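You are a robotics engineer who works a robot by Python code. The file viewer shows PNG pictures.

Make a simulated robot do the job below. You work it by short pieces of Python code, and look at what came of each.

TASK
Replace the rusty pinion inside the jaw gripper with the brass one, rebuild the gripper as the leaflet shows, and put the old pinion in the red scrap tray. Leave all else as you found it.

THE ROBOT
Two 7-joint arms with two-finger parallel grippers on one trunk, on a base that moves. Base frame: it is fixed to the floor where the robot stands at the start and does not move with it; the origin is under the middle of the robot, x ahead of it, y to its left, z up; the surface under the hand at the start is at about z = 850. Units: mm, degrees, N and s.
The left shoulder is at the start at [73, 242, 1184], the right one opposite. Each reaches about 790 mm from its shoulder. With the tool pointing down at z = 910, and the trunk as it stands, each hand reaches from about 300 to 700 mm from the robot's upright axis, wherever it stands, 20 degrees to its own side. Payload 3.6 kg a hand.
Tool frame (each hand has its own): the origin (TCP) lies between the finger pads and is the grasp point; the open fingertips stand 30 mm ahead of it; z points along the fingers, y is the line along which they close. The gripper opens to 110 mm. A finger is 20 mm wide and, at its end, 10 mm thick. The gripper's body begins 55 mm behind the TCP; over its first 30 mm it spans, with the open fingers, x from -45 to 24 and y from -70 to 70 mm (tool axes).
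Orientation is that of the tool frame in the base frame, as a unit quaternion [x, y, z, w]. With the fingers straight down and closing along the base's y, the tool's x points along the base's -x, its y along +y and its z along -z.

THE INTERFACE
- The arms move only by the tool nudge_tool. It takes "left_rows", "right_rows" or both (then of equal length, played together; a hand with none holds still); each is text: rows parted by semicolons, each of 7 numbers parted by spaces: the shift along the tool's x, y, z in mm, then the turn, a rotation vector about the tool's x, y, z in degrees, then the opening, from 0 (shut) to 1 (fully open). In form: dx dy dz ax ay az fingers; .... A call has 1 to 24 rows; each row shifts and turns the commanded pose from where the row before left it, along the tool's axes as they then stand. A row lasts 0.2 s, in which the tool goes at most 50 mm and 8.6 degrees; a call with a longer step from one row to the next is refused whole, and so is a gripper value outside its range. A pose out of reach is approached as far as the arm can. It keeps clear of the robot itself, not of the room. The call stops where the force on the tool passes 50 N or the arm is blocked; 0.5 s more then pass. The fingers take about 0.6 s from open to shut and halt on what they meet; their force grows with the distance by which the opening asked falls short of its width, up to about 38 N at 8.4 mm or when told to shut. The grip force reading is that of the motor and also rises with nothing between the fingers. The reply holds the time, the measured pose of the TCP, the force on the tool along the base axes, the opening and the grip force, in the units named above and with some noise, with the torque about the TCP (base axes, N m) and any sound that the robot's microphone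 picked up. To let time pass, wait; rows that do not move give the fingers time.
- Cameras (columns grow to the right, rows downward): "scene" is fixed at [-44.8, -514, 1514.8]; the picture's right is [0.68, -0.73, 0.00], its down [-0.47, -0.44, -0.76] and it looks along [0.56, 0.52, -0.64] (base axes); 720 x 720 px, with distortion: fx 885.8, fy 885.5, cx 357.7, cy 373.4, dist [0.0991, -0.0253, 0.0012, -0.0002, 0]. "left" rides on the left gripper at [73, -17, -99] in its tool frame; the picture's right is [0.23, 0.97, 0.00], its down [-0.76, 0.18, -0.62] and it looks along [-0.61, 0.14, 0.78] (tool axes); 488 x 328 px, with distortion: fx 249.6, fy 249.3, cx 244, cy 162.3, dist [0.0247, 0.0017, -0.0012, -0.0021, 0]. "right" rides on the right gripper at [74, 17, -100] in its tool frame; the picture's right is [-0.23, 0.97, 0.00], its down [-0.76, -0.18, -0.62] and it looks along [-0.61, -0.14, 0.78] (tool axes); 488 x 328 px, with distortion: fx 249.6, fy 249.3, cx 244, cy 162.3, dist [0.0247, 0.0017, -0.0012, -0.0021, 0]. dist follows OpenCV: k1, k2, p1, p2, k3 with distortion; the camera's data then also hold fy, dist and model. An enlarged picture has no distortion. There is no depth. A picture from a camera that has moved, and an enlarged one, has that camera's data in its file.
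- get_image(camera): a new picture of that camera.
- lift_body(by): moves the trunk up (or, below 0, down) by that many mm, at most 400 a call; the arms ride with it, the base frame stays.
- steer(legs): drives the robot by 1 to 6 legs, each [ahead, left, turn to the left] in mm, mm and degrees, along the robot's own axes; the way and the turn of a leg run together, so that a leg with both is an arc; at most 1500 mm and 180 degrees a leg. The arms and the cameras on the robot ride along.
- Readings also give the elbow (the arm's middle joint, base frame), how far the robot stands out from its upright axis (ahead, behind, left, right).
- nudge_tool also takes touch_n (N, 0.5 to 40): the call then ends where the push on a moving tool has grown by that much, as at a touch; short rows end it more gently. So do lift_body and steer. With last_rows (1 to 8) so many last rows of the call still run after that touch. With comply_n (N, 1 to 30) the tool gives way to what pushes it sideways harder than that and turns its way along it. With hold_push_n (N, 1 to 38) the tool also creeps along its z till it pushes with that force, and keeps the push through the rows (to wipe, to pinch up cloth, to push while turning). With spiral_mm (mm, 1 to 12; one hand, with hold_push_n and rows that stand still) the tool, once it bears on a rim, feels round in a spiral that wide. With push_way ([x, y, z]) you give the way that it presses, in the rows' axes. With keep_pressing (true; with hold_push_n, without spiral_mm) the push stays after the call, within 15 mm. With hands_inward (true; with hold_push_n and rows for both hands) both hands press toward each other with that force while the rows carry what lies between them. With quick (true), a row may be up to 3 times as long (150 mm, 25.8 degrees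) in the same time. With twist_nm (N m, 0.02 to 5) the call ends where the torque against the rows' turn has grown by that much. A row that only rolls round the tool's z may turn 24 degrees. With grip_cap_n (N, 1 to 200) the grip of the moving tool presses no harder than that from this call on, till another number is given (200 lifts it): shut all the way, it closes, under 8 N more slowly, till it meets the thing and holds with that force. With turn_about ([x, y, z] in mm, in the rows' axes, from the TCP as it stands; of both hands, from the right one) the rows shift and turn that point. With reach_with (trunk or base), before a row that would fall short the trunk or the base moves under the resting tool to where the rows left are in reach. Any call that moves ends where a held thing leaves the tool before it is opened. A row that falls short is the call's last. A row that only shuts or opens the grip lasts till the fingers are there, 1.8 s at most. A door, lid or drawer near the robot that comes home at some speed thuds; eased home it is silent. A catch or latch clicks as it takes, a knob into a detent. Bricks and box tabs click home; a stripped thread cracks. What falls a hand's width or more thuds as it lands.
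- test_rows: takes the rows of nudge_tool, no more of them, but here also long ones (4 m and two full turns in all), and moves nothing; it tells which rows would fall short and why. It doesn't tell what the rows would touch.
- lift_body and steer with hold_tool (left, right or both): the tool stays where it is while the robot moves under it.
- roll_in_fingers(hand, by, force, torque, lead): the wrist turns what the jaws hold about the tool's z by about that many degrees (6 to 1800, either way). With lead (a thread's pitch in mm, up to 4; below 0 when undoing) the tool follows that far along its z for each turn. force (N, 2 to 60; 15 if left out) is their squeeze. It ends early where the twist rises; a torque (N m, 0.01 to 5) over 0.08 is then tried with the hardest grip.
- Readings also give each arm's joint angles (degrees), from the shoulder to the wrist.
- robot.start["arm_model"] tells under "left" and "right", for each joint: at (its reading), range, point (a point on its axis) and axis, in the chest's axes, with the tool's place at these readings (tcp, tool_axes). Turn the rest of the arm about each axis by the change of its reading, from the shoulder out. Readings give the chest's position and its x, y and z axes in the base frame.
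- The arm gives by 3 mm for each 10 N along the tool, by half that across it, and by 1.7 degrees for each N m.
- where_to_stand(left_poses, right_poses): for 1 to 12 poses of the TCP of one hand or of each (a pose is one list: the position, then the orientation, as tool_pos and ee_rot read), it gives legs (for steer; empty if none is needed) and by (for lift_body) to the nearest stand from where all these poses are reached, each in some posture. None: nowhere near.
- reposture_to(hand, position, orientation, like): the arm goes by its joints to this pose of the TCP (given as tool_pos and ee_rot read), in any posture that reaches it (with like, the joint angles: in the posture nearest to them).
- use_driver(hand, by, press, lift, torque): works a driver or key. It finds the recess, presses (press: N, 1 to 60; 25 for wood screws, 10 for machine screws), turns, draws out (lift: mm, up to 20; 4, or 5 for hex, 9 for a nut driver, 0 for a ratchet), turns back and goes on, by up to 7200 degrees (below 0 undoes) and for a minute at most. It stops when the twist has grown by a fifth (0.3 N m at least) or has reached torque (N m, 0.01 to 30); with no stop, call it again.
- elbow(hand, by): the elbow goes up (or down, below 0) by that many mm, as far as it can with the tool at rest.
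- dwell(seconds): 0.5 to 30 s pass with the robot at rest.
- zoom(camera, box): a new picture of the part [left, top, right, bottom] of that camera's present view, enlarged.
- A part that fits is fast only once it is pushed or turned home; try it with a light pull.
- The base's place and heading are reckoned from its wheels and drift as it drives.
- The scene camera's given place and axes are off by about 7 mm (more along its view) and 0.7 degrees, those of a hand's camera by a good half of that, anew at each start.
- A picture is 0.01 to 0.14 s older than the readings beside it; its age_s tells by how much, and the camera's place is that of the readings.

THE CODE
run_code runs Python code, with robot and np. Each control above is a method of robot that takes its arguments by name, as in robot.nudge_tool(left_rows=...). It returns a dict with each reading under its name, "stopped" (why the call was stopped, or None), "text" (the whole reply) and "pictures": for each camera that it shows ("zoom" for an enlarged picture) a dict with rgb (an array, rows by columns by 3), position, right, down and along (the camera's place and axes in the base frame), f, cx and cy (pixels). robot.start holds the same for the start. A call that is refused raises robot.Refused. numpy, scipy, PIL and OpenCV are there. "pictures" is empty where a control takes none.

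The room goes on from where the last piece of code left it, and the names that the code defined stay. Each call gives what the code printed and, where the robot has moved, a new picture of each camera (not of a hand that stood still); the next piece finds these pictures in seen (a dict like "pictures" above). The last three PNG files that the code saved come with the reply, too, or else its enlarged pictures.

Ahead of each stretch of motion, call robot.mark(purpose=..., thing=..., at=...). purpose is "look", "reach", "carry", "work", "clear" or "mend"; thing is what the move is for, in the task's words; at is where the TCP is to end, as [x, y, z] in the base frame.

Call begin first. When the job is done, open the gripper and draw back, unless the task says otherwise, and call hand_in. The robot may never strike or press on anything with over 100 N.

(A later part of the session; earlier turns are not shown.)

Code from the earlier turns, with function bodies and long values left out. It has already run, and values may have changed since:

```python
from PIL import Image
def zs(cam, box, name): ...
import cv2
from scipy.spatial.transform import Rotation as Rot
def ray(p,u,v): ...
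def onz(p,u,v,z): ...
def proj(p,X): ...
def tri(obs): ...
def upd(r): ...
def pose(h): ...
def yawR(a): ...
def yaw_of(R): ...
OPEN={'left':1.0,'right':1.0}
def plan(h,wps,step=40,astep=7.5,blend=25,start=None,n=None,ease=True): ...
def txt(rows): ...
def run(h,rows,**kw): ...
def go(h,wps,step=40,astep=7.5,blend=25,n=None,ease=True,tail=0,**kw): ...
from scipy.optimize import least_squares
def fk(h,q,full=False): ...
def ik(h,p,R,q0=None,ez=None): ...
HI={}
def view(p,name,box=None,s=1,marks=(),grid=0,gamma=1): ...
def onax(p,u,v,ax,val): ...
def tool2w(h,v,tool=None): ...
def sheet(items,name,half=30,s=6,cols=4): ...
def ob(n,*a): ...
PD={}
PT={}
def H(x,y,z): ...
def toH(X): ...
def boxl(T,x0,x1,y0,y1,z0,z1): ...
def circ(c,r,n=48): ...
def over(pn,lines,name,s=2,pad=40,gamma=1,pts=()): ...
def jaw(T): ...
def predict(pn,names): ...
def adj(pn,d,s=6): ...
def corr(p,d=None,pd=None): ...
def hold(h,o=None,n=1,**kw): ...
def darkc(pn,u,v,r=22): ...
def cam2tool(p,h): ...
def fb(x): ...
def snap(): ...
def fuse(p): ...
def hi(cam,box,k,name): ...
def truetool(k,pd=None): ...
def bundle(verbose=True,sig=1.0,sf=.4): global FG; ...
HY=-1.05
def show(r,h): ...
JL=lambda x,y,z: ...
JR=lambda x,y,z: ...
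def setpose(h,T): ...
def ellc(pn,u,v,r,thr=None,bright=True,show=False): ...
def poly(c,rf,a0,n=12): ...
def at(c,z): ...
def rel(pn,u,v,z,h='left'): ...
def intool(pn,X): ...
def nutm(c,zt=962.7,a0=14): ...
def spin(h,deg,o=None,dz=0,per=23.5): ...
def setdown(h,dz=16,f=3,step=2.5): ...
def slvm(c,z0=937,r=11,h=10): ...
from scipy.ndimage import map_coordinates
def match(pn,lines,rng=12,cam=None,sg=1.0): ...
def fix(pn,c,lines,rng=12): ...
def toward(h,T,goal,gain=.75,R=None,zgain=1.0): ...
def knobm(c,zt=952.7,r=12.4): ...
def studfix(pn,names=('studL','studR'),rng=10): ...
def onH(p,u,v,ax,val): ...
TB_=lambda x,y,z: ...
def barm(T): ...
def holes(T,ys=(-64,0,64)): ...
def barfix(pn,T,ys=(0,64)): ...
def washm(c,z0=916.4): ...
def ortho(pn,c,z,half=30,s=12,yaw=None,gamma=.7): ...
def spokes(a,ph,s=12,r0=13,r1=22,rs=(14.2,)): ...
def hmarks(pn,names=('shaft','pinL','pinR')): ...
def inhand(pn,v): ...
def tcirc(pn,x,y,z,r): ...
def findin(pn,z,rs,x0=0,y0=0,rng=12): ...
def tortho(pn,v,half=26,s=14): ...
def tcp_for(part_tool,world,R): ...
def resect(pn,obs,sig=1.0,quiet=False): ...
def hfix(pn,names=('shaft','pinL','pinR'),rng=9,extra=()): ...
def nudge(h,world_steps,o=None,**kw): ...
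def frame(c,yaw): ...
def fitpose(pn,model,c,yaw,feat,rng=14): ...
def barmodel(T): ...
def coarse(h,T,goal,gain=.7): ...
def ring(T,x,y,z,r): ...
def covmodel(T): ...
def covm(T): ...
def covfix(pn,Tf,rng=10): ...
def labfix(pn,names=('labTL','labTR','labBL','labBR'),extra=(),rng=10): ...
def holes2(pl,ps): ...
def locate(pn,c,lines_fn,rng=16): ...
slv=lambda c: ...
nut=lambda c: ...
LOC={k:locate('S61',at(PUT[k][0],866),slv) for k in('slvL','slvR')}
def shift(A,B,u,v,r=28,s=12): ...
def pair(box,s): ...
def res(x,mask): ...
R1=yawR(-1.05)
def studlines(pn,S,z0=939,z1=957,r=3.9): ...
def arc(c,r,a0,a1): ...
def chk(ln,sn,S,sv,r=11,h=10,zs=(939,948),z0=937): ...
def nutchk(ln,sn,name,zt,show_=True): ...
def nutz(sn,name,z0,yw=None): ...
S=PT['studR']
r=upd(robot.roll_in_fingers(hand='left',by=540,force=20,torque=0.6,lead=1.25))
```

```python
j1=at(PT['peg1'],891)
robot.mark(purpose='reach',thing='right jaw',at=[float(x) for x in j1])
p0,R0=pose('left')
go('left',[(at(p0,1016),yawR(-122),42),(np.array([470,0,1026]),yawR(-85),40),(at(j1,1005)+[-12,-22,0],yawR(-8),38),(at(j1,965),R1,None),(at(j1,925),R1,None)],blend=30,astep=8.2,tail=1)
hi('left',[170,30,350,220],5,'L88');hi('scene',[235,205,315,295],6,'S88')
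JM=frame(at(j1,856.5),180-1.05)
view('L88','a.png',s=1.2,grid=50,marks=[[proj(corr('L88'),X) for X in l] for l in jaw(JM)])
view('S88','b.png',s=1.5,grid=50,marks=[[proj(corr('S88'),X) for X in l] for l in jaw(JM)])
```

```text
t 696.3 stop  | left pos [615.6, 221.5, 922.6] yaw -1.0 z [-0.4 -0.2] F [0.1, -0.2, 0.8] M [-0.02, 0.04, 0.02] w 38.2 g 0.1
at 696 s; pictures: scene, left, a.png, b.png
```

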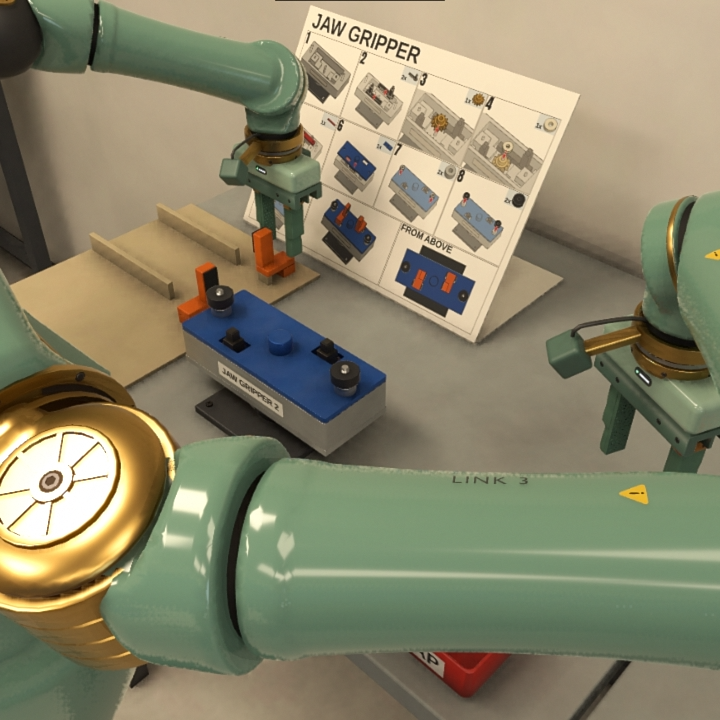

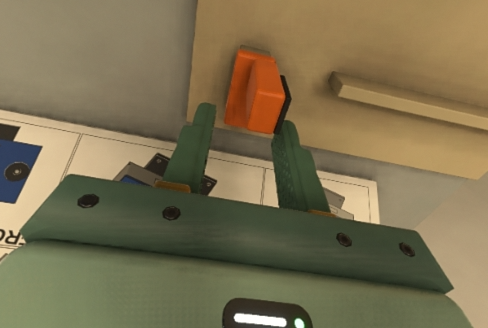

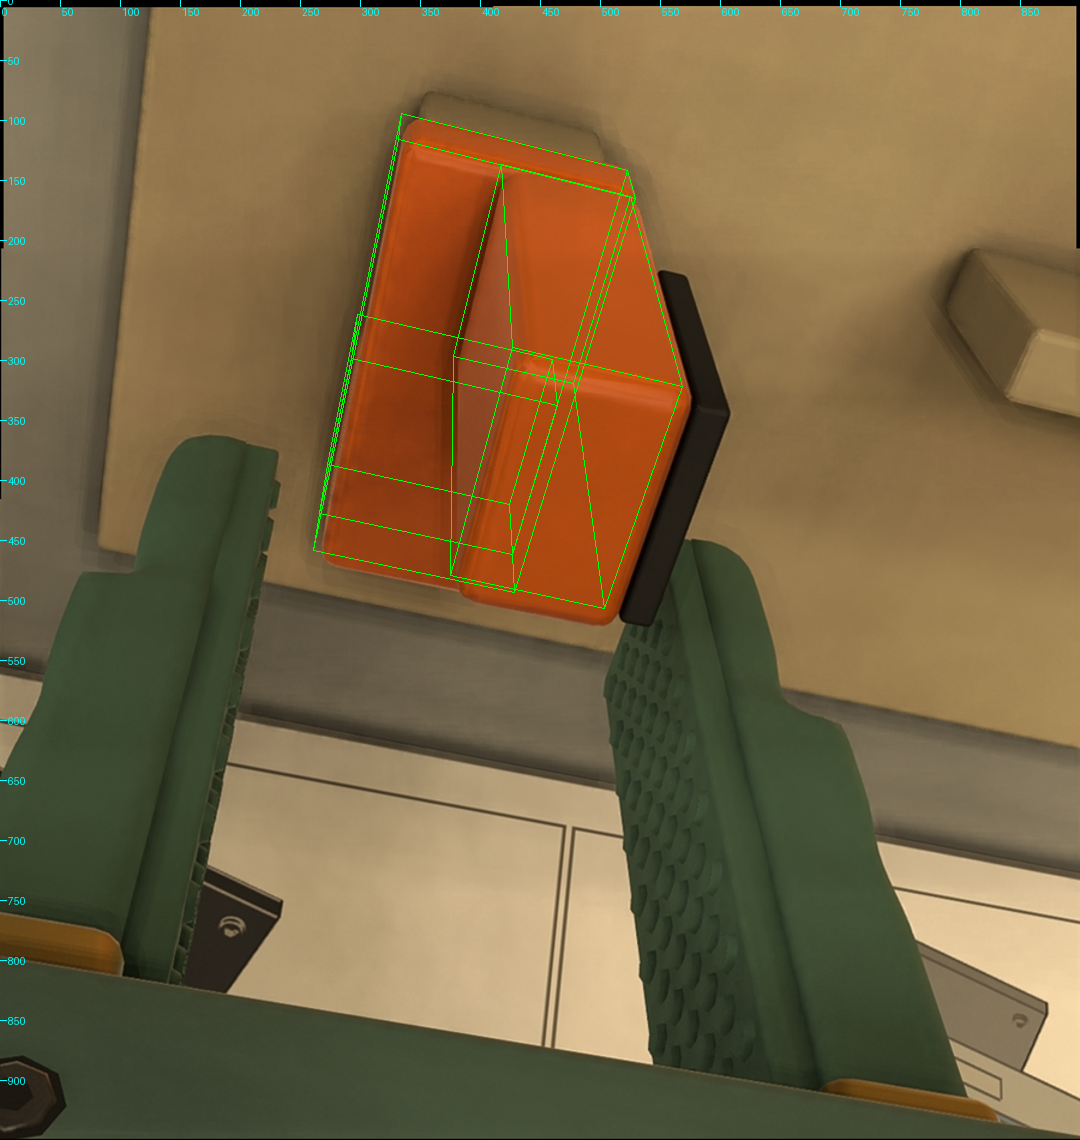

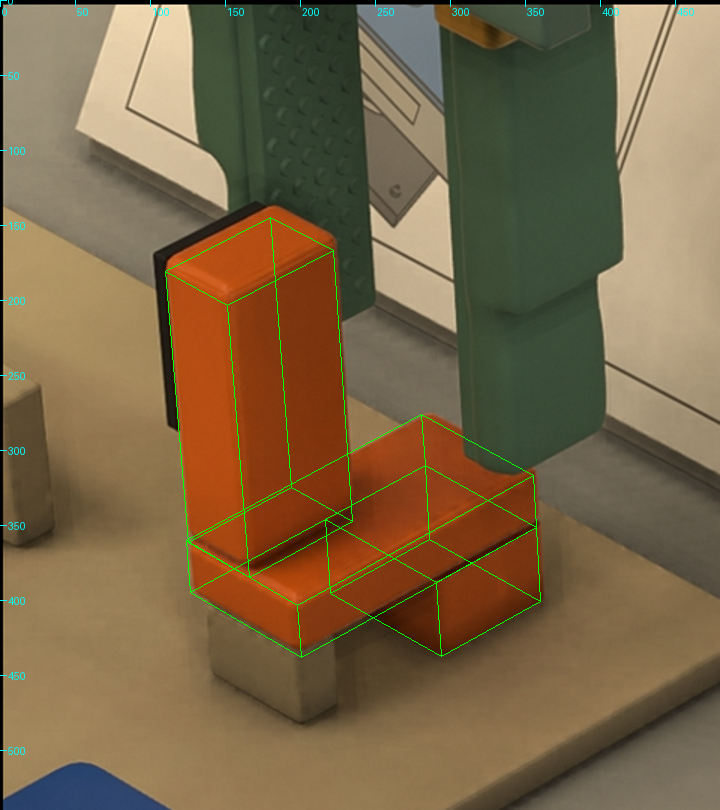

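```python
def edgefit(pn,linesfn,x0,sig,rng=10,it=3,verbose=False):
    """fit parameters x so that the lines lie on the picture's edges (each line searched along its normal)"""
    a=cv2.GaussianBlur(np.sqrt(HI[pn]['rgb'].astype(np.float32)),(0,0),1.0);C=corr(pn);x=np.array(x0,float)
    for k in range(it):
        obs=[]
        for i,(A_,B_) in enumerate(linesfn(x)):
            u,v=proj(C,A_),proj(C,B_);t=np.linspace(0,1,25);P=u+t[:,None]*(v-u);n=np.array([-(v-u)[1],(v-u)[0]]);n/=np.linalg.norm(n)
            ds=np.arange(-rng,rng+.01,.25)
            prof=np.array([[map_coordinates(a[...,c],(P+d*n).T[::-1],order=1) for c in range(3)] for d in ds])
            g=np.linalg.norm(np.gradient(prof,axis=0),axis=1).mean(1);j=g.argmax()
            obs.append((u+ds[j]*n,n))
        def f(y): return np.r_[[((proj(C,A_)+proj(C,B_))/2-o)@n for (A_,B_),(o,n) in zip(linesfn(y),obs)],(y-x0)/sig]
        s=least_squares(f,x,loss='soft_l1');x=s.x;rng=max(4,rng*.6)
    if verbose: print(pn,np.round(x,2).tolist(),'res',s.fun[:len(obs)])
    return x
def jawRlines(T):   # silhouette edges of the right jaw as the left camera sees it (camera over the arm's end)
    return [(T(36.3,-9,13.3),T(36.3,9,13.3)),(T(33,11.8,21.7),T(12,11.8,21.7)),(T(-9.8,10,21.7),T(-9.8,4,21.7)),
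            (T(16.8,-9,67.2),T(16.8,-1,67.2)),(T(34,-14.5,66.5),T(20,-14.5,66.5)),(T(35.5,-14.5,42),T(35.5,-14.5,62)),(T(36.3,-11.5,25),T(36.3,-11.5,33))]
x9=edgefit('L9',lambda x:jawRlines(frame(np.r_[x[:2],943.5],x[2])),[457.3,-14.9,178.95],np.array([3,3,2]),verbose=True)
x88=edgefit('L88',lambda x:jawRlines(frame(np.r_[x[:2],856.5],x[2])),[616,219.7,178.95],np.array([3,3,2]),verbose=True)
over('L9',[list(l) for l in jawRlines(frame(np.r_[x9[:2],943.5],x9[2]))],'a.png',s=2)
over('L88',[list(l) for l in jawRlines(frame(np.r_[x88[:2],856.5],x88[2]))],'b.png',s=2)
print(truetool('L88')[0], PD.get('L9'), PD.get('L10'))
hi('scene',[200,270,400,430],6,'S88b');A=HI['S12']['rgb'];B=HI['S88b']['rgb']
print('tenL',shift(A,B,197,375,35),'tenR',shift(A,B,760,435,35),'label',shift(A,B,300,700,60))
def ten(c,yaw=HY): 
    T=frame(c,yaw);return boxl(T,-5,5,-5,5,-11.6,-2)+boxl(T,-3.8,3.8,-3.8,3.8,0,0)[:1]
over('S88b',ten(PT['tenL0'])+ten([457.3,-14.9,955.1]),'c.png',s=2)
```

```text
L9 [458.45, -15.82, 175.17] res [ 2.3 -2.6  0.1  0.7 -1.2  6.7  2.9]
L88 [616.51, 219.22, 176.32] res [-0.2 -4.6 -1.   2.6 -0.8  3.8  1.9]
[615.8 221.1 923. ] [ 0.6 -0.   0.2 -0.   0.   0. ] None
tenL [-0. -0.  1.] tenR [ 1.2 -0.2  1. ] label [ 0. -0.  1.]
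at 696 s; pictures: a.png, b.png, c.png
```

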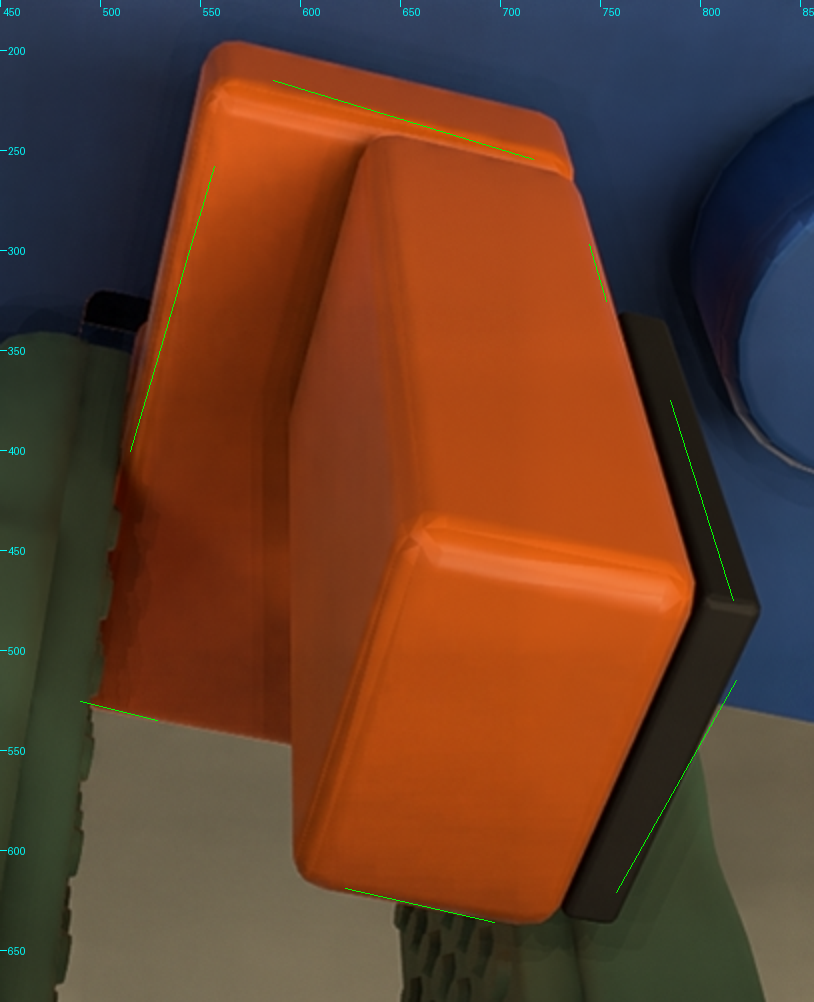

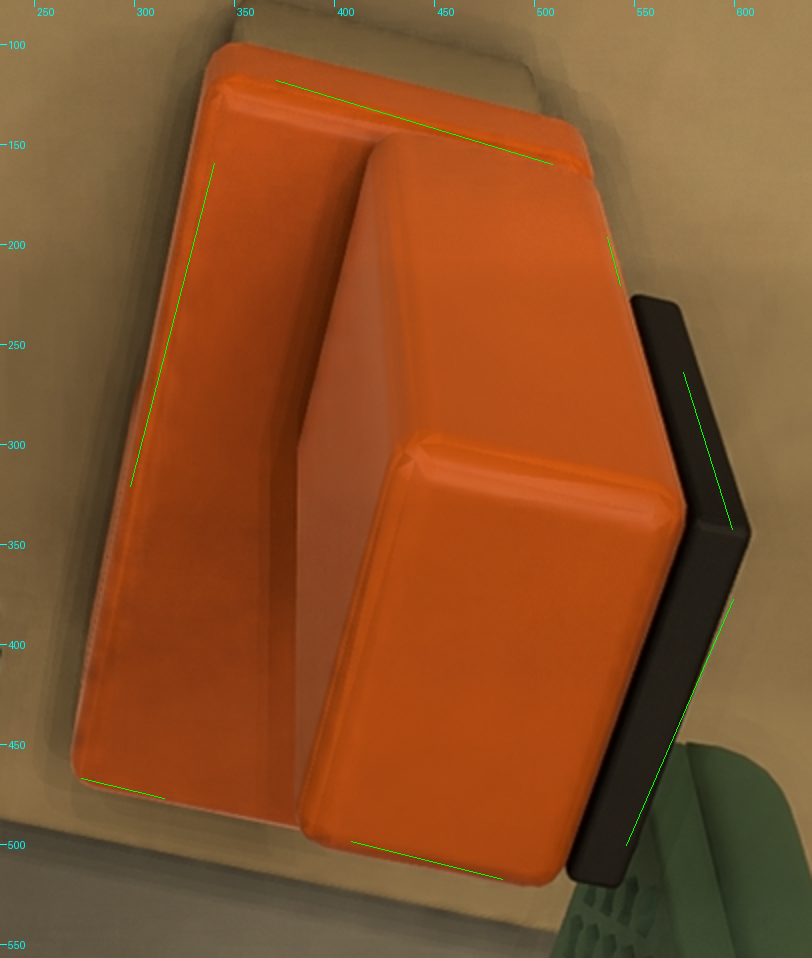

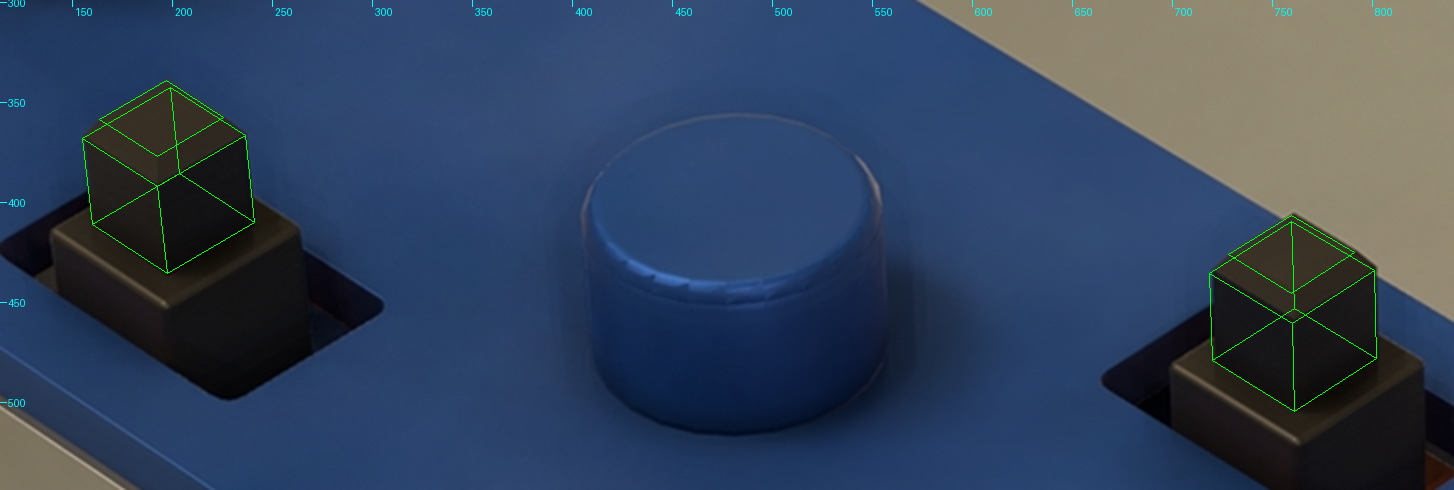

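```python
T=truetool('L88');gj=np.array([615.9,219.7,891.2])
coarse('left',T,gj,gain=.8)
run('left',plan('left',[(gj,R1,None)],n=3)+[[0]*6+[28/110]]+[[0]*6+[0]]*2)
print(HI['L9']['cx'],HI['L9']['cy'],HI['L9']['f'])
hi('left',[100,10,488,180],4,'L89');print(HI['L89']['cx'],HI['L89']['cy'],HI['L89']['f'])
Image.fromarray(np.hstack([np.array(view(k,None,box=[400,150,900,680],s=1.6)) for k in('L9','L89')])).save('a.png')
```

```text
t 698.6 stop  | left pos [613.1, 218.6, 892.4] yaw -0.9 z [ 0.4 -0. ] F [0.8, -0.1, 1.5] M [0.01, 0.05, -0.02] w 23.2 g 38.3
576 569.2 998.4
576 609.2 998.4
at 699 s; pictures: scene, left, a.png
```

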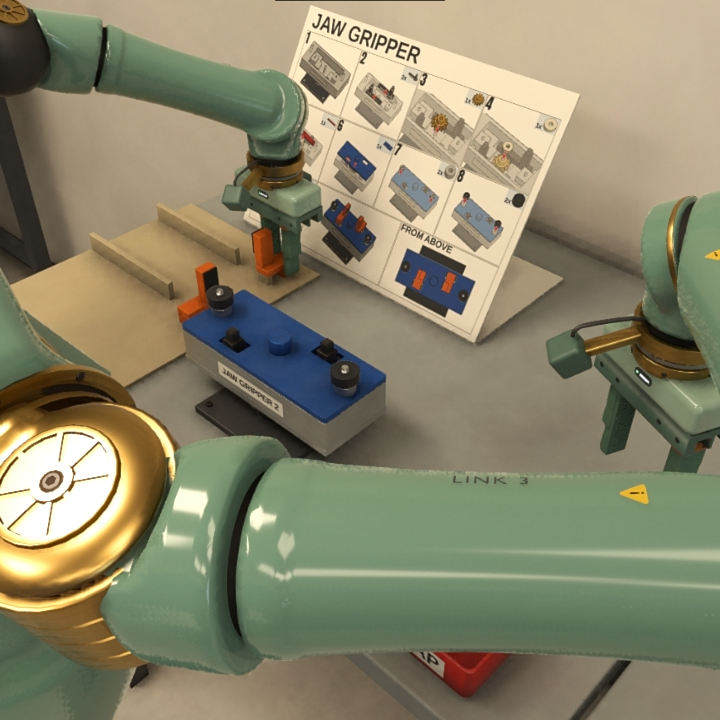

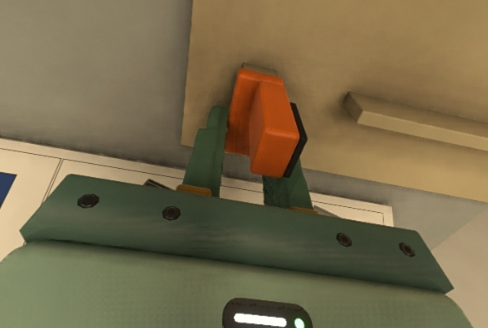

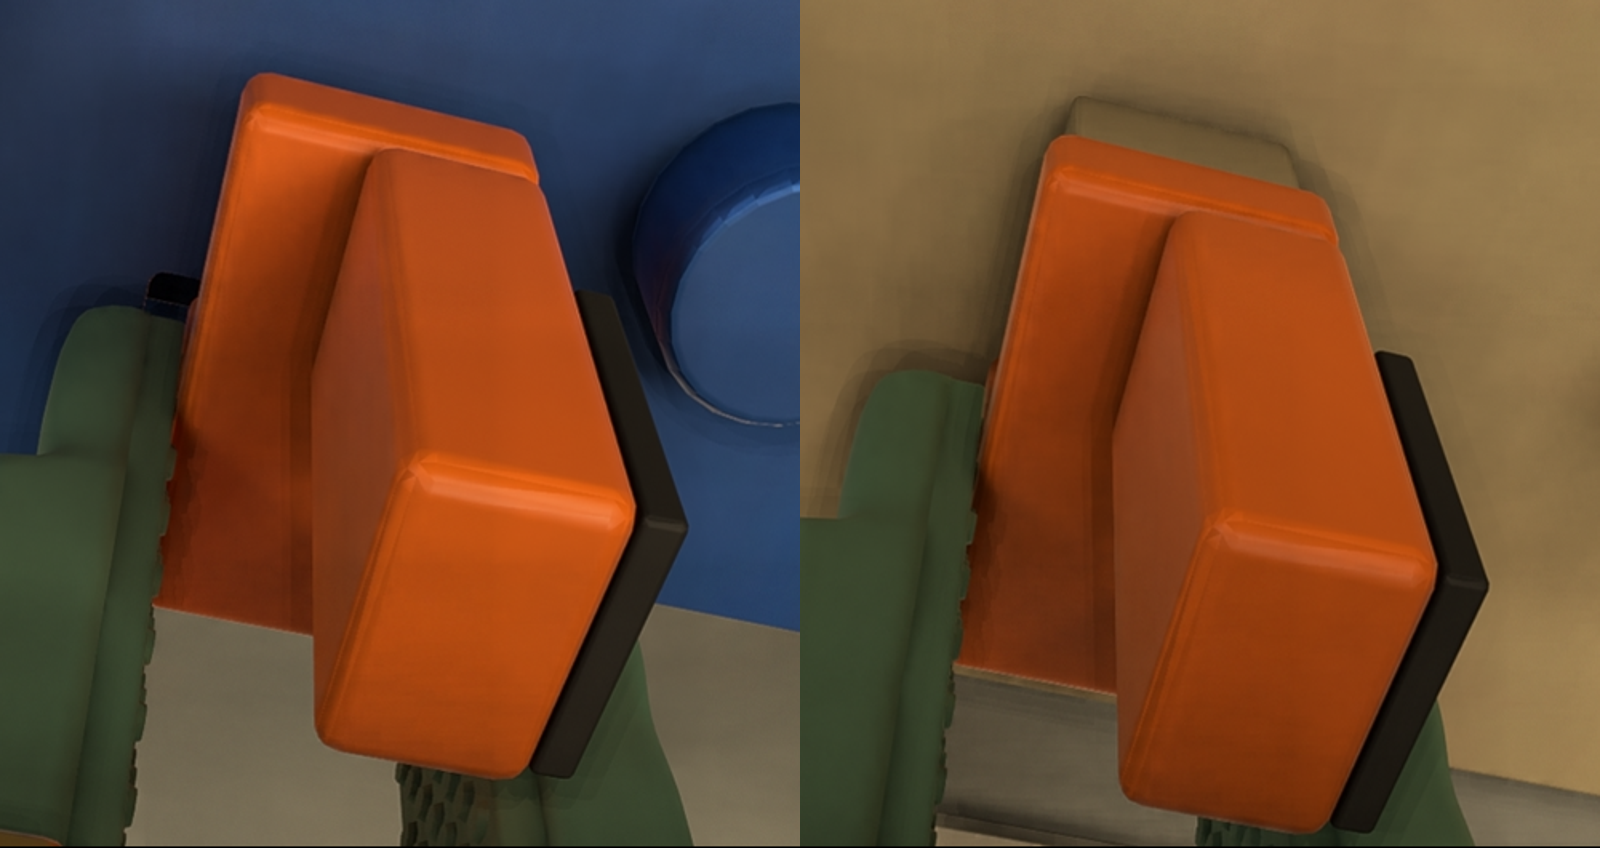

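```python
TR=np.array([457.5,-14.7,955.1])
robot.mark(purpose='carry',thing='right jaw',at=[457.0,-15.0,978.0])
p0,_=pose('left')
go('left',[(at(p0,925),R1,None),(at(p0,1012)+[-22,-35,0],R1,None),(np.array([457.0,-15.0,1020]),R1,None),(np.array([457.0,-15.0,998]),R1,None)],blend=30,tail=1)
hi('left',[100,20,488,190],4,'L90');hi('scene',[280,290,380,390],6,'S90')
T=studfix('L90',rng=14)
Image.fromarray(np.hstack([np.array(view(k,None,box=[400,150,900,680],s=1.6)) for k in('L10','L90')])).save('a.png')
view('S90','b.png',s=1.5,grid=50,gamma=.7,marks=[[proj(corr('S90'),X) for X in l] for l in ten(TR)])
```

```text
t 701.5 stop  | left pos [455.8, -16.5, 994.2] yaw -0.9 z [ 0.4 -0. ] F [-0.1, -0.3, -0.4] M [0.02, -0.01, 0.03] w 23.2 g 38.1
resect [-0.06, -0.27, -0.14, 0.02, 0.0, -0.01] res [ 0.1 -0.2 -0.1 -0. ] tool [456.4 -16.3 994.4] yaw -1.00
at 702 s; pictures: scene, left, a.png, b.png
```

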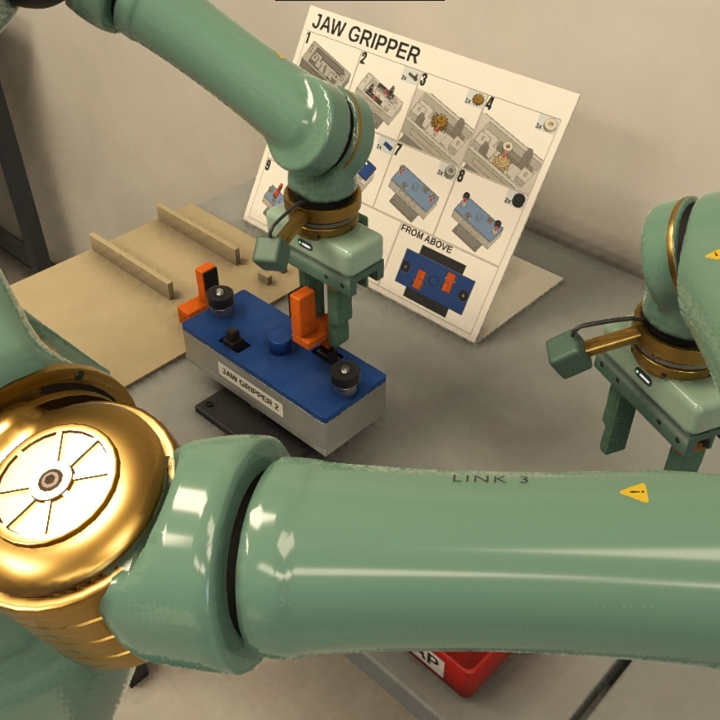

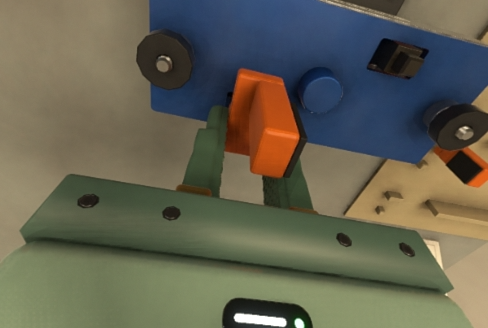

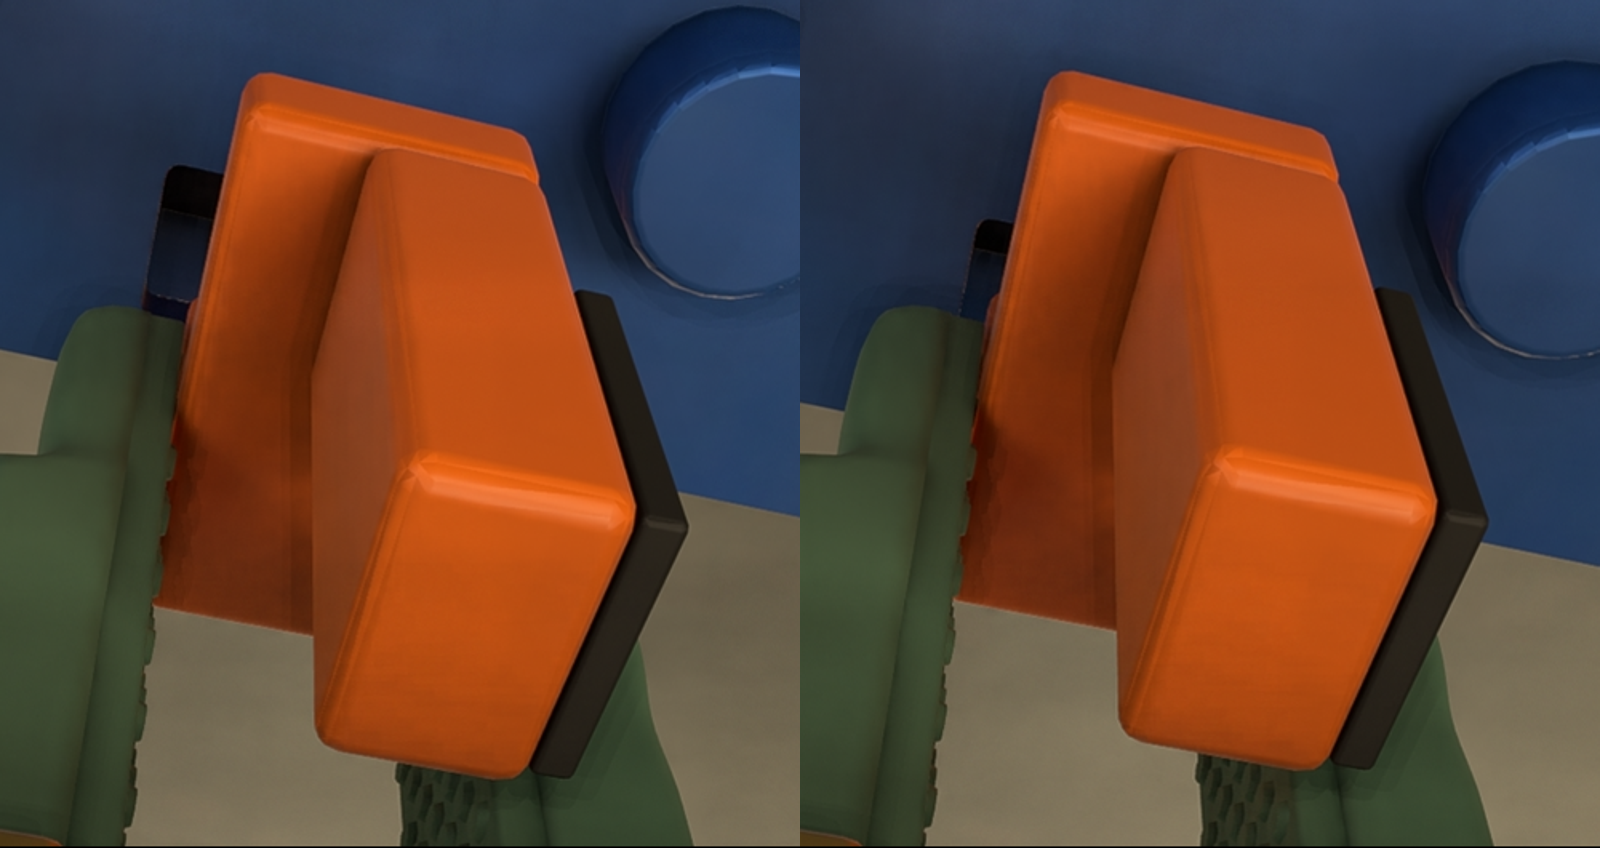

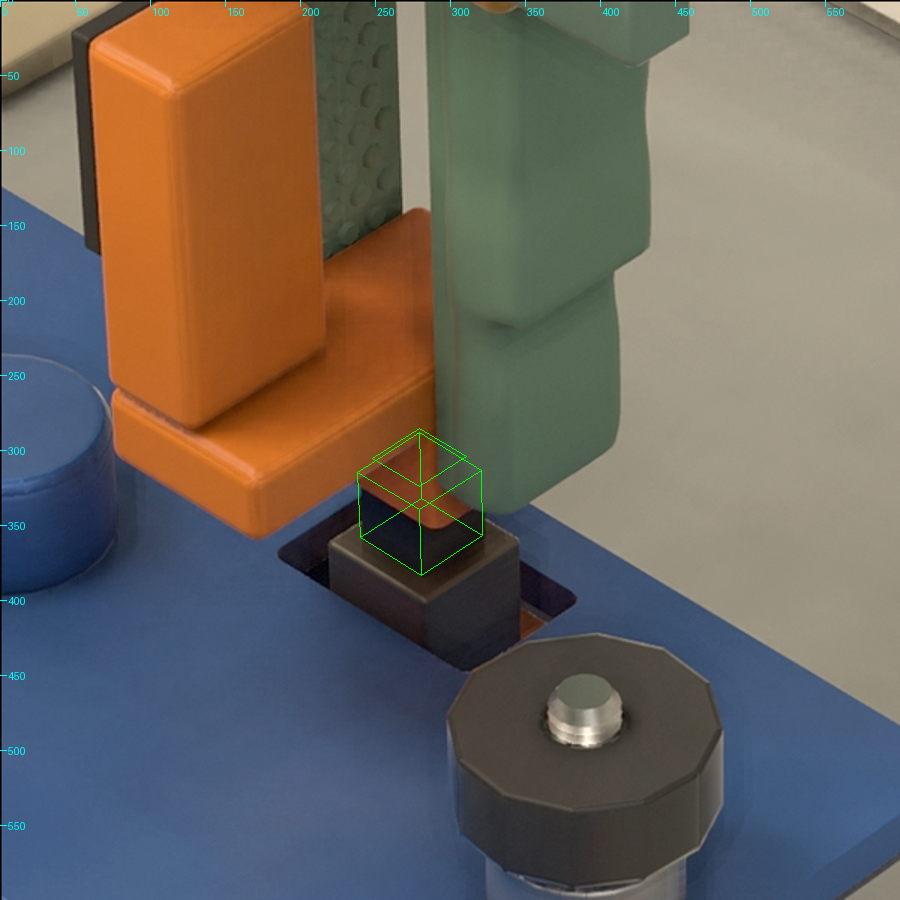

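```python
def inhand_delta(ref,refpose,pn,jawframe,feats,s=14):
    """feats: (u,v,r,z in the jaw's frame). rigid change of the jaw in the tool frame between two pictures of the same crop"""
    A=HI[ref]['rgb'];B=HI[pn]['rgb'];C=corr(refpose);T9=truetool(refpose);obs=[]
    for u,v,r,z in feats:
        X=onz(C,u,v,jawframe(0,0,z)[2]);d=shift(A,B,u,v,r,s);obs.append((X,np.array(d[:2])));print((u,v),np.round(d,2).tolist(),end=' ')
    c=jawframe(0,0,0)
    def f(x):
        R_=Rot.from_rotvec(x[3:],degrees=True)
        return np.r_[np.ravel([proj(C,c+R_.apply(X-c)+x[:3])-proj(C,X)-d for X,d in obs])/.4,x[3:]/np.array([.2,.5,.2])]
    s_=least_squares(f,np.zeros(6));print('\nshift',np.round(s_.x,2).tolist(),'res',s_.fun[:-3]*.4)
    return T9[1].inv().apply(c+s_.x[:3]-T9[0])
T9=studfix('L9');T10=studfix('L10')
JR0=frame([457.3,-14.8,943.5],178.95)
fR=[(562,205,16,14),(727,238,14,14),(765,336,14,38),(822,480,16,67),(745,628,16,67),(606,612,16,67),(590,540,14,22),(662,440,16,67)]
sv=inhand_delta('L10','L9','L90',JR0,fR)
T=truetool('L90');b=T[0]+T[1].apply(sv);print('socket in tool',sv,'now',b,'need',TR-b,'tilt9',T9[1].apply([0,0,100]),'now',T[1].apply([0,0,100]))
Jn=frame(b,178.95)
view('S90','b.png',s=1.5,grid=50,gamma=.7,marks=[[proj(corr('S90'),X) for X in l] for l in jaw(Jn)])
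over('S1',jaw(JR0),'a.png',s=2.5,gamma=.7)
```

```text
resect [0.86, -0.01, -0.68, 0.01, 0.12, -0.1] res [ 0.8 -1.  -0.1  0.8] tool [456.1 -14.8 978.8] yaw -1.09
resect [0.17, 0.2, 0.13, -0.01, 0.03, -0.05] res [ 0.1 -0.5  0.   0.6] tool [ 457.9  -14.8 1002.4] yaw -1.15
(562, 205) [1.41, -1.02, 1.0] (727, 238) [-0.59, -1.15, 1.0] (765, 336) [0.04, -2.14, 0.97] (822, 480) [-8.0, 14.0, 0.76] (745, 628) [0.77, -6.14, 0.99] (606, 612) [2.15, -5.76, 0.99] (590, 540) [2.36, -3.2, 1.0] (662, 440) [3.17, -3.34, 1.0] 
shift [0.3, 0.3, -2.54, -0.13, 0.96, -0.23] res [  1.8   0.5   1.2   0.7  -0.8   3.2   4.6 -11.8  -3.    2.3  -0.6   2.   -1.3  -3.6  -2.    6.5]
socket in tool [-1.4  0.4 37.8] now [458.  -15.9 956.6] need [-0.5  1.2 -1.5] tilt9 [   0.3   -0.1 -100. ] now [   0.4    0.1 -100. ]
at 702 s; pictures: b.png, a.png
```

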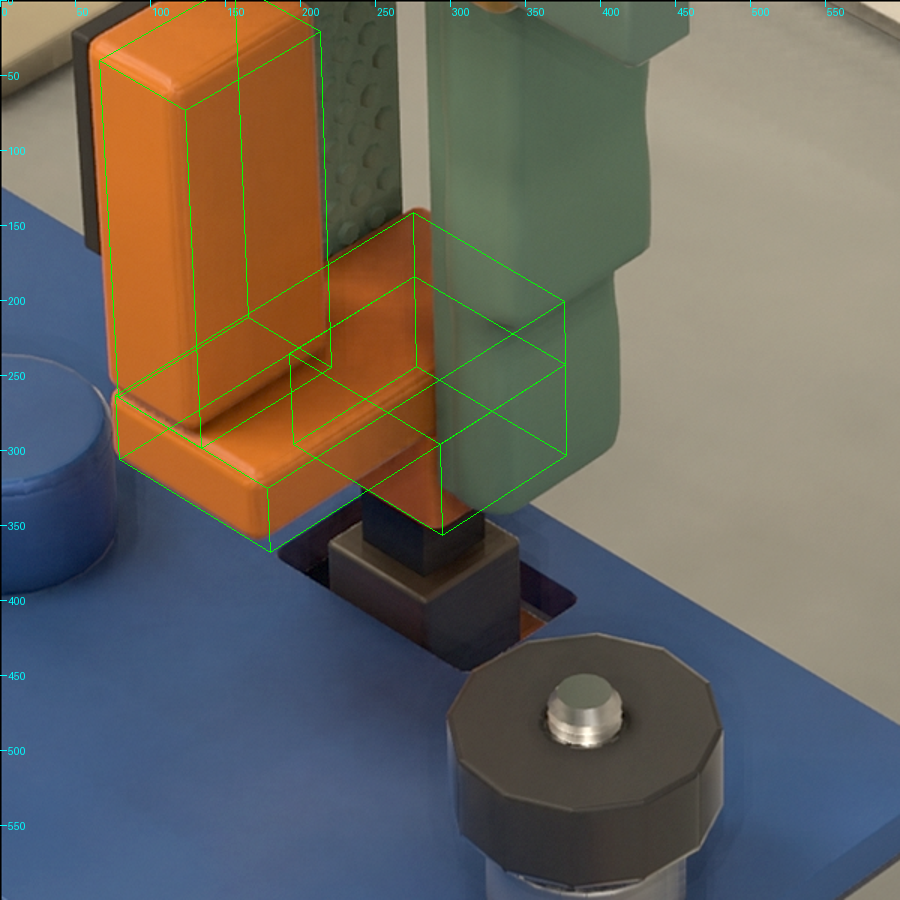

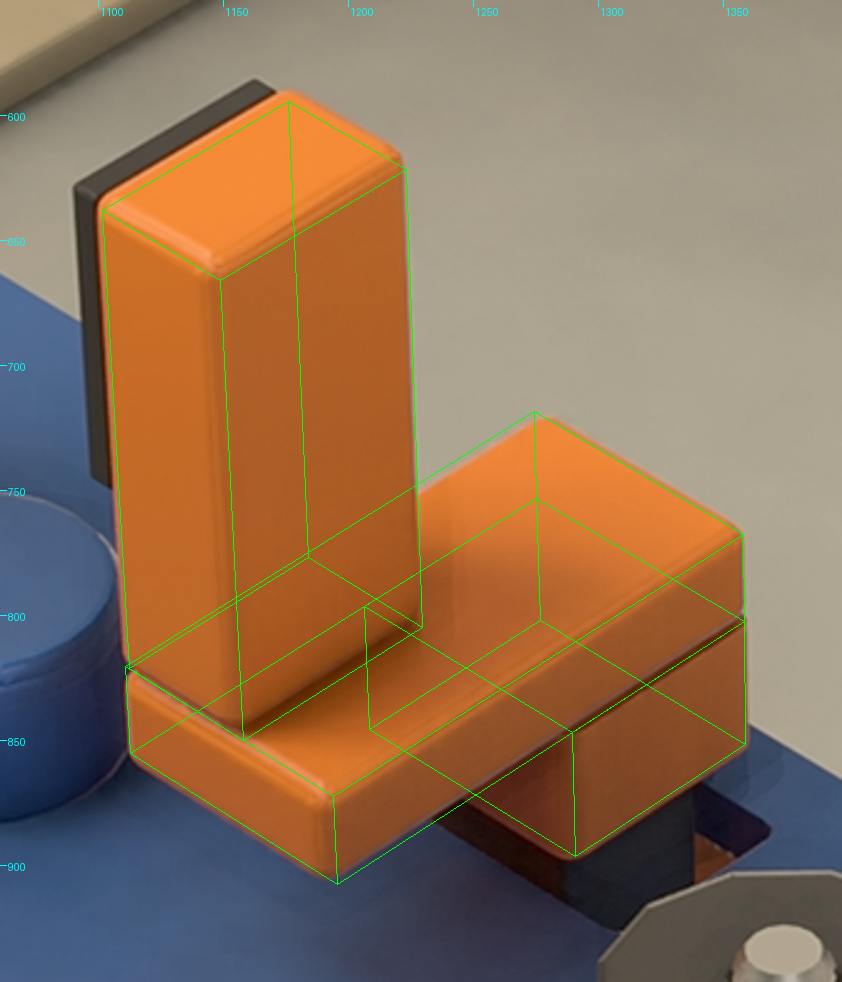

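```python
fR2=[f for f in fR if f[0]!=822]
PD.pop('L9',None);T9=resect('L9',[('studR',proj(corr('L9'),PT['studR'])+match('L9',[circ(PT['studR'],3)],10))],sig=.5)
sv=inhand_delta('L10','L9','L90',JR0,fR2)
T=truetool('L90');b=T[0]+T[1].apply(sv);print('socket in tool',sv,'now',b,'need',TR-b)
def warp_to(src,dst,plane_pt,shiftv):
    """src picture resampled into dst's pixels, as if the thing at plane_pt had moved by shiftv"""
    Cs,Cd=corr(src),corr(dst);k=Cd['f']/Cs['f'];a=proj(Cs,plane_pt);b_=proj(Cd,plane_pt+shiftv)
    M=np.array([[k,0,b_[0]-k*a[0]],[0,k,b_[1]-k*a[1]]]);h,w=HI[dst]['rgb'].shape[:2]
    return cv2.warpAffine(HI[src]['rgb'],M,(w,h),flags=cv2.INTER_CUBIC)
def scene_delta(dst,J0,dv,pts,r=16):
    out=[]
    for q in pts:
        X=J0(*q);W=warp_to('S1',dst,X,dv);u,v=proj(corr(dst),X+dv);out.append(shift(W,HI[dst]['rgb'],int(u),int(v),r,8))
    print(np.round(np.array(out,float),2).tolist());return np.array(out,float)
dv=b-JR0(0,0,0)
scene_delta('S90',JR0,dv,[(36.5,12,21),(36.5,12,14),(36.5,-12,20),(36.5,1.7,66),(16.5,1.7,23),(-10,-12,21),(10,12,1)]);
C=corr('S90');print([np.round(proj(C,b+np.array(e))-proj(C,b),2) for e in np.eye(3)])
```

```text
resect [0.63, -0.1, 0.21, 0.0, 0.04, 0.01] res [ 0.1 -0. ] tool [456.7 -15.1 978.1] yaw -1.24
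(562, 205) [1.41, -1.02, 1.0] (727, 238) [-0.59, -1.15, 1.0] (765, 336) [0.04, -2.14, 0.97] (745, 628) [0.77, -6.14, 0.99] (606, 612) [2.15, -5.76, 0.99] (590, 540) [2.36, -3.2, 1.0] (662, 440) [3.17, -3.34, 1.0] 
shift [0.32, 0.24, -1.4, -0.16, 0.06, 0.04] res [ 0.2  0.4  0.6 -0.  -0.  -0.1  0.3  0.1  0.8  0.2 -0.9 -0.4 -0.9 -0.3]
socket in tool [-0.8  0.6 36. ] now [457.4 -15.6 958.4] need [ 0.1  0.9 -3.3]
[[-0.45, 1.03, 0.98], [-0.66, 1.2, 0.97], [0.71, 1.57, 0.89], [-0.16, -0.2, 0.92], [1.84, 1.64, 0.9], [-8.0, 8.0, 0.34], [-0.97, 2.19, 0.87]]
[array([ 4. , -2.7]), array([-4.2, -2.5]), array([-0.1, -4.6])]
at 702 s; pictures: none, as the robot has not moved
```

```python
r=nudge('left',[((.1,.8,-1),1),((0,0,0),1),((0,0,-15),6)],touch_n=9)
hi('left',[100,20,488,190],4,'L91');hi('scene',[280,280,380,390],6,'S91')
T=resect('L91',[('studR',proj(corr('L91'),PT['studR'])+match('L91',[circ(PT['studR'],3)],10))],sig=.5)
b=T[0]+T[1].apply(sv);print(b)
PJ=[(36.5,12,21),(36.5,12,14),(36.5,-12,20),(36.5,1.7,66),(16.5,1.7,23)]
scene_delta('S91',JR0,b-JR0(0,0,0),PJ)
view('S91','b.png',s=1.5,grid=50,gamma=.7,marks=[[proj(corr('S91'),X) for X in l] for l in jaw(JR0)])
```

```text
t 703.5 stop  | left pos [457.9, -14.2, 980.4] yaw -0.9 z [ 0.4 -0. ] F [-0.7, 0.5, 0.3] M [0.01, 0.05, 0.02] w 23.2 g 38.1
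resect [0.37, 0.16, 0.2, -0.01, 0.02, 0.0] res [0.1 0. ] tool [458.  -13.6 980.7] yaw -0.98
[459.  -12.9 944.8]
[[-0.7, -0.16, 0.99], [0.03, -0.01, 1.0], [0.06, 0.15, 1.0], [-0.67, -1.56, 0.92], [2.07, -0.81, 0.92]]
at 704 s; pictures: scene, left, b.png
```

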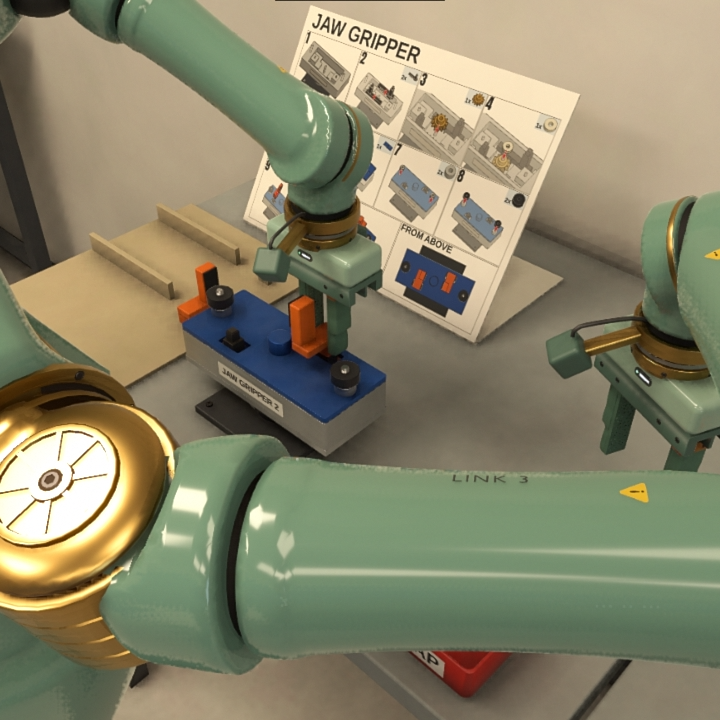

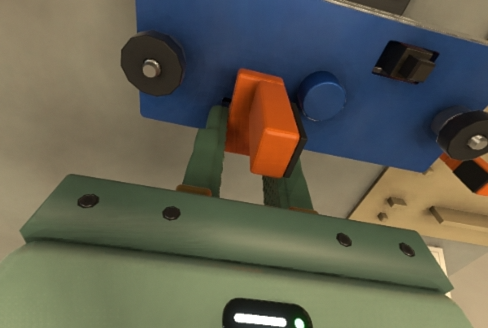

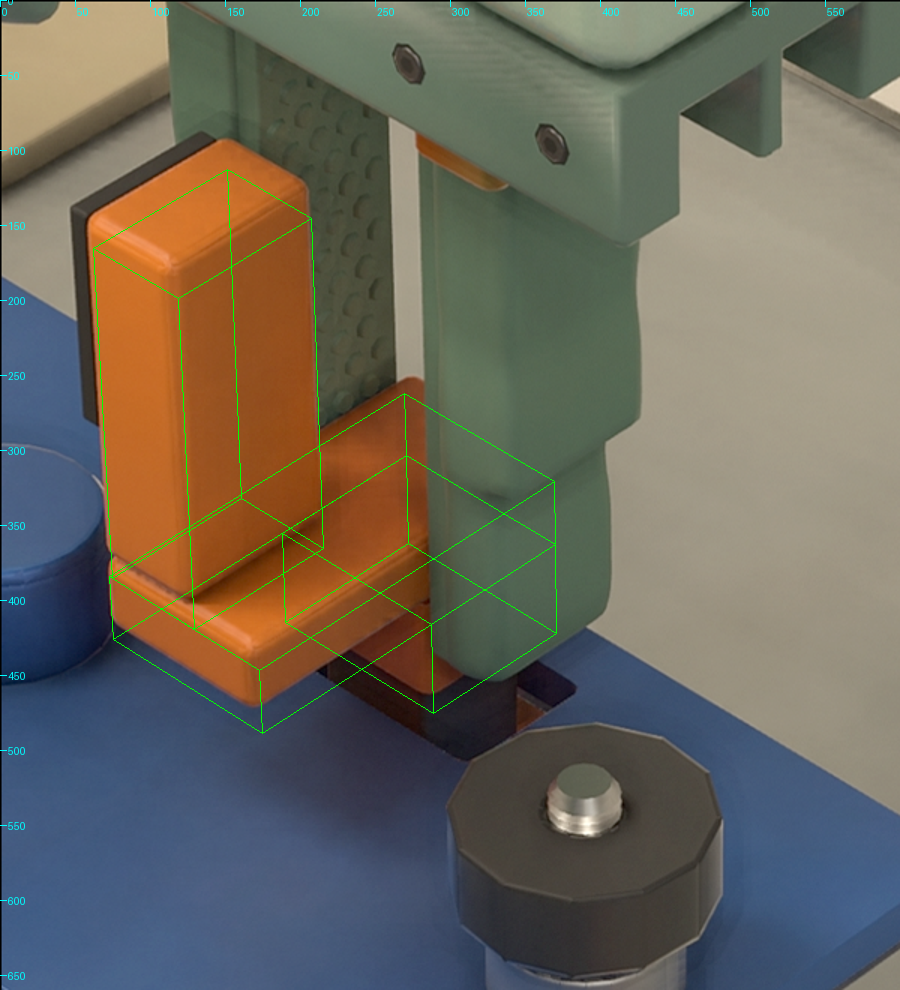

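```python
hi('scene',[200,270,400,430],6,'S91b');A=HI['S88b']['rgb'];B=HI['S91b']['rgb']
print('tenL',shift(A,B,197,375,35),'postR',shift(A,B,815,545,10,6),'label',shift(A,B,300,700,60))
Image.fromarray(np.hstack([np.array(view(k,None,box=[660,440,880,600],s=3.6,gamma=.5)) for k in('S88b','S91b')])).save('b.png')
```

```text
tenL [-0.1 -0.2  1. ] postR [-2.9  2.1  1. ] label [-0.  0.  1.]
at 704 s; pictures: b.png
```

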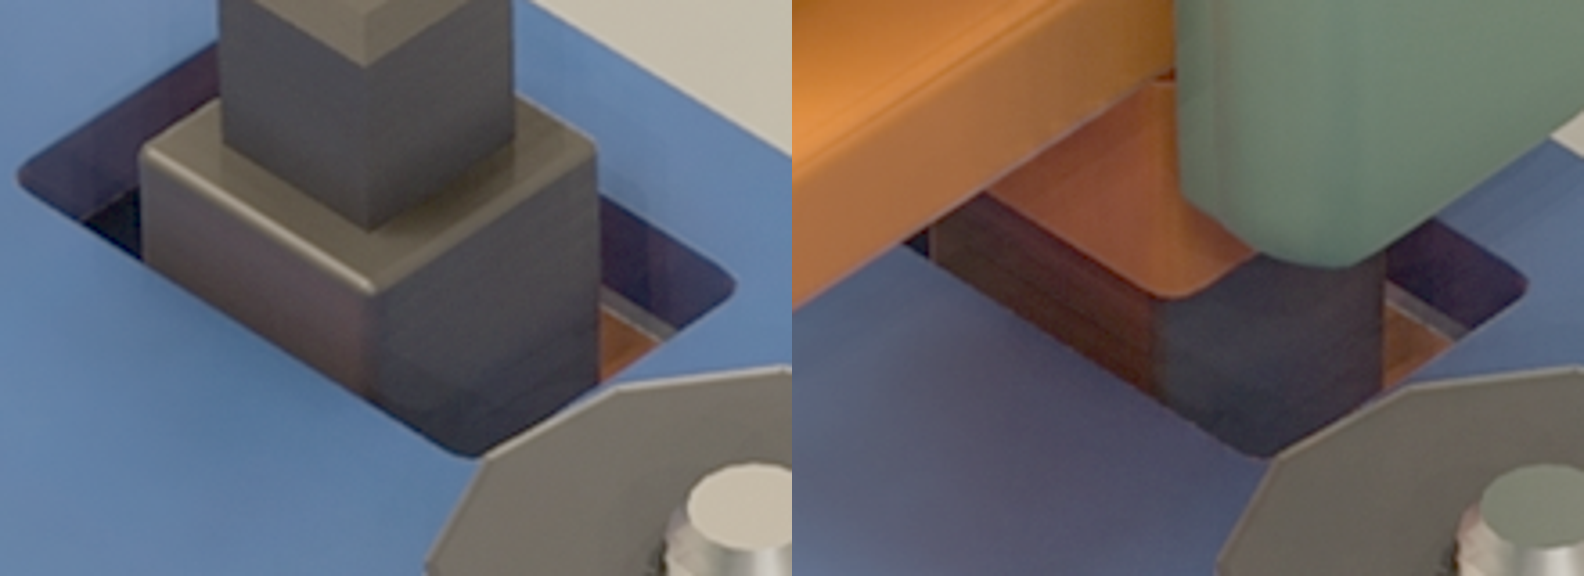

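```python
robot.mark(purpose='work',thing='right jaw',at=[456.7,-15.0,979.0])
r=nudge('left',[((-1.0,-1.1,-.5),1),((0,0,-9),6)],touch_n=22)
print(r['text'][-300:])
hi('left',[100,20,488,190],4,'L92');hi('scene',[280,280,380,390],6,'S92')
T=resect('L92',[('studR',proj(corr('L92'),PT['studR'])+match('L92',[circ(PT['studR'],3)],10))],sig=.5)
sv2=inhand_delta('L10','L9','L92',JR0,fR2)
b=T[0]+T[1].apply(sv2);print(sv2,b)
scene_delta('S92',JR0,np.zeros(3),PJ)
view('S92','b.png',s=1.5,grid=50,gamma=.7,marks=[[proj(corr('S92'),X) for X in l] for l in jaw(JR0)])
```

```text
t 705.8 stop stopped in row 7 (left hand): the force on the tool changed by as much as w | left pos [457.4, -15.6, 979.4] yaw -1.1 z [0.6 0.2] F [0.8, 1.0, 1.3] M [0.09, -0.04, -0.01] w 23.2 g 38.0
    heard: snap
0]
chest position: [54.0, -0.1, 1183.6]
chest axes: [[0.9887, -0.0002, -0.1501], [0.0002, 1.0, 0.0], [0.1501, -0.0001, 0.9887]]
heard: snap
stopped in row 7 (left hand): the force on the tool changed by as much as was asked; the commanded pose now lies on the row's line, as far along as the tool got
resect [0.01, -0.12, -0.04, 0.01, -0.0, 0.0] res [ 0. -0.] tool [456.8 -15.8 979. ] yaw -1.09
(562, 205) [1.59, -1.18, 0.99] (727, 238) [-0.71, -1.03, 0.99] (765, 336) [-0.2, -1.77, 0.94] (745, 628) [0.07, -5.01, 0.99] (606, 612) [1.76, -5.54, 0.99] (590, 540) [2.17, -3.23, 1.0] (662, 440) [2.61, -3.09, 1.0] 
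shift [0.27, 0.21, -1.33, -0.11, 0.1, -0.01] res [ 0.   0.5  0.8 -0.   0.1 -0.1  0.4 -0.4  0.5  0.4 -1.  -0.3 -0.8 -0. ]
[-0.8  0.6 35.9] [457.8 -15.1 943.1]
[[1.03, -0.16, 0.99], [1.72, -0.12, 0.99], [2.01, 0.16, 1.0], [1.02, -1.33, 0.92], [3.95, -1.01, 0.92]]
at 706 s; pictures: scene, b.png
```

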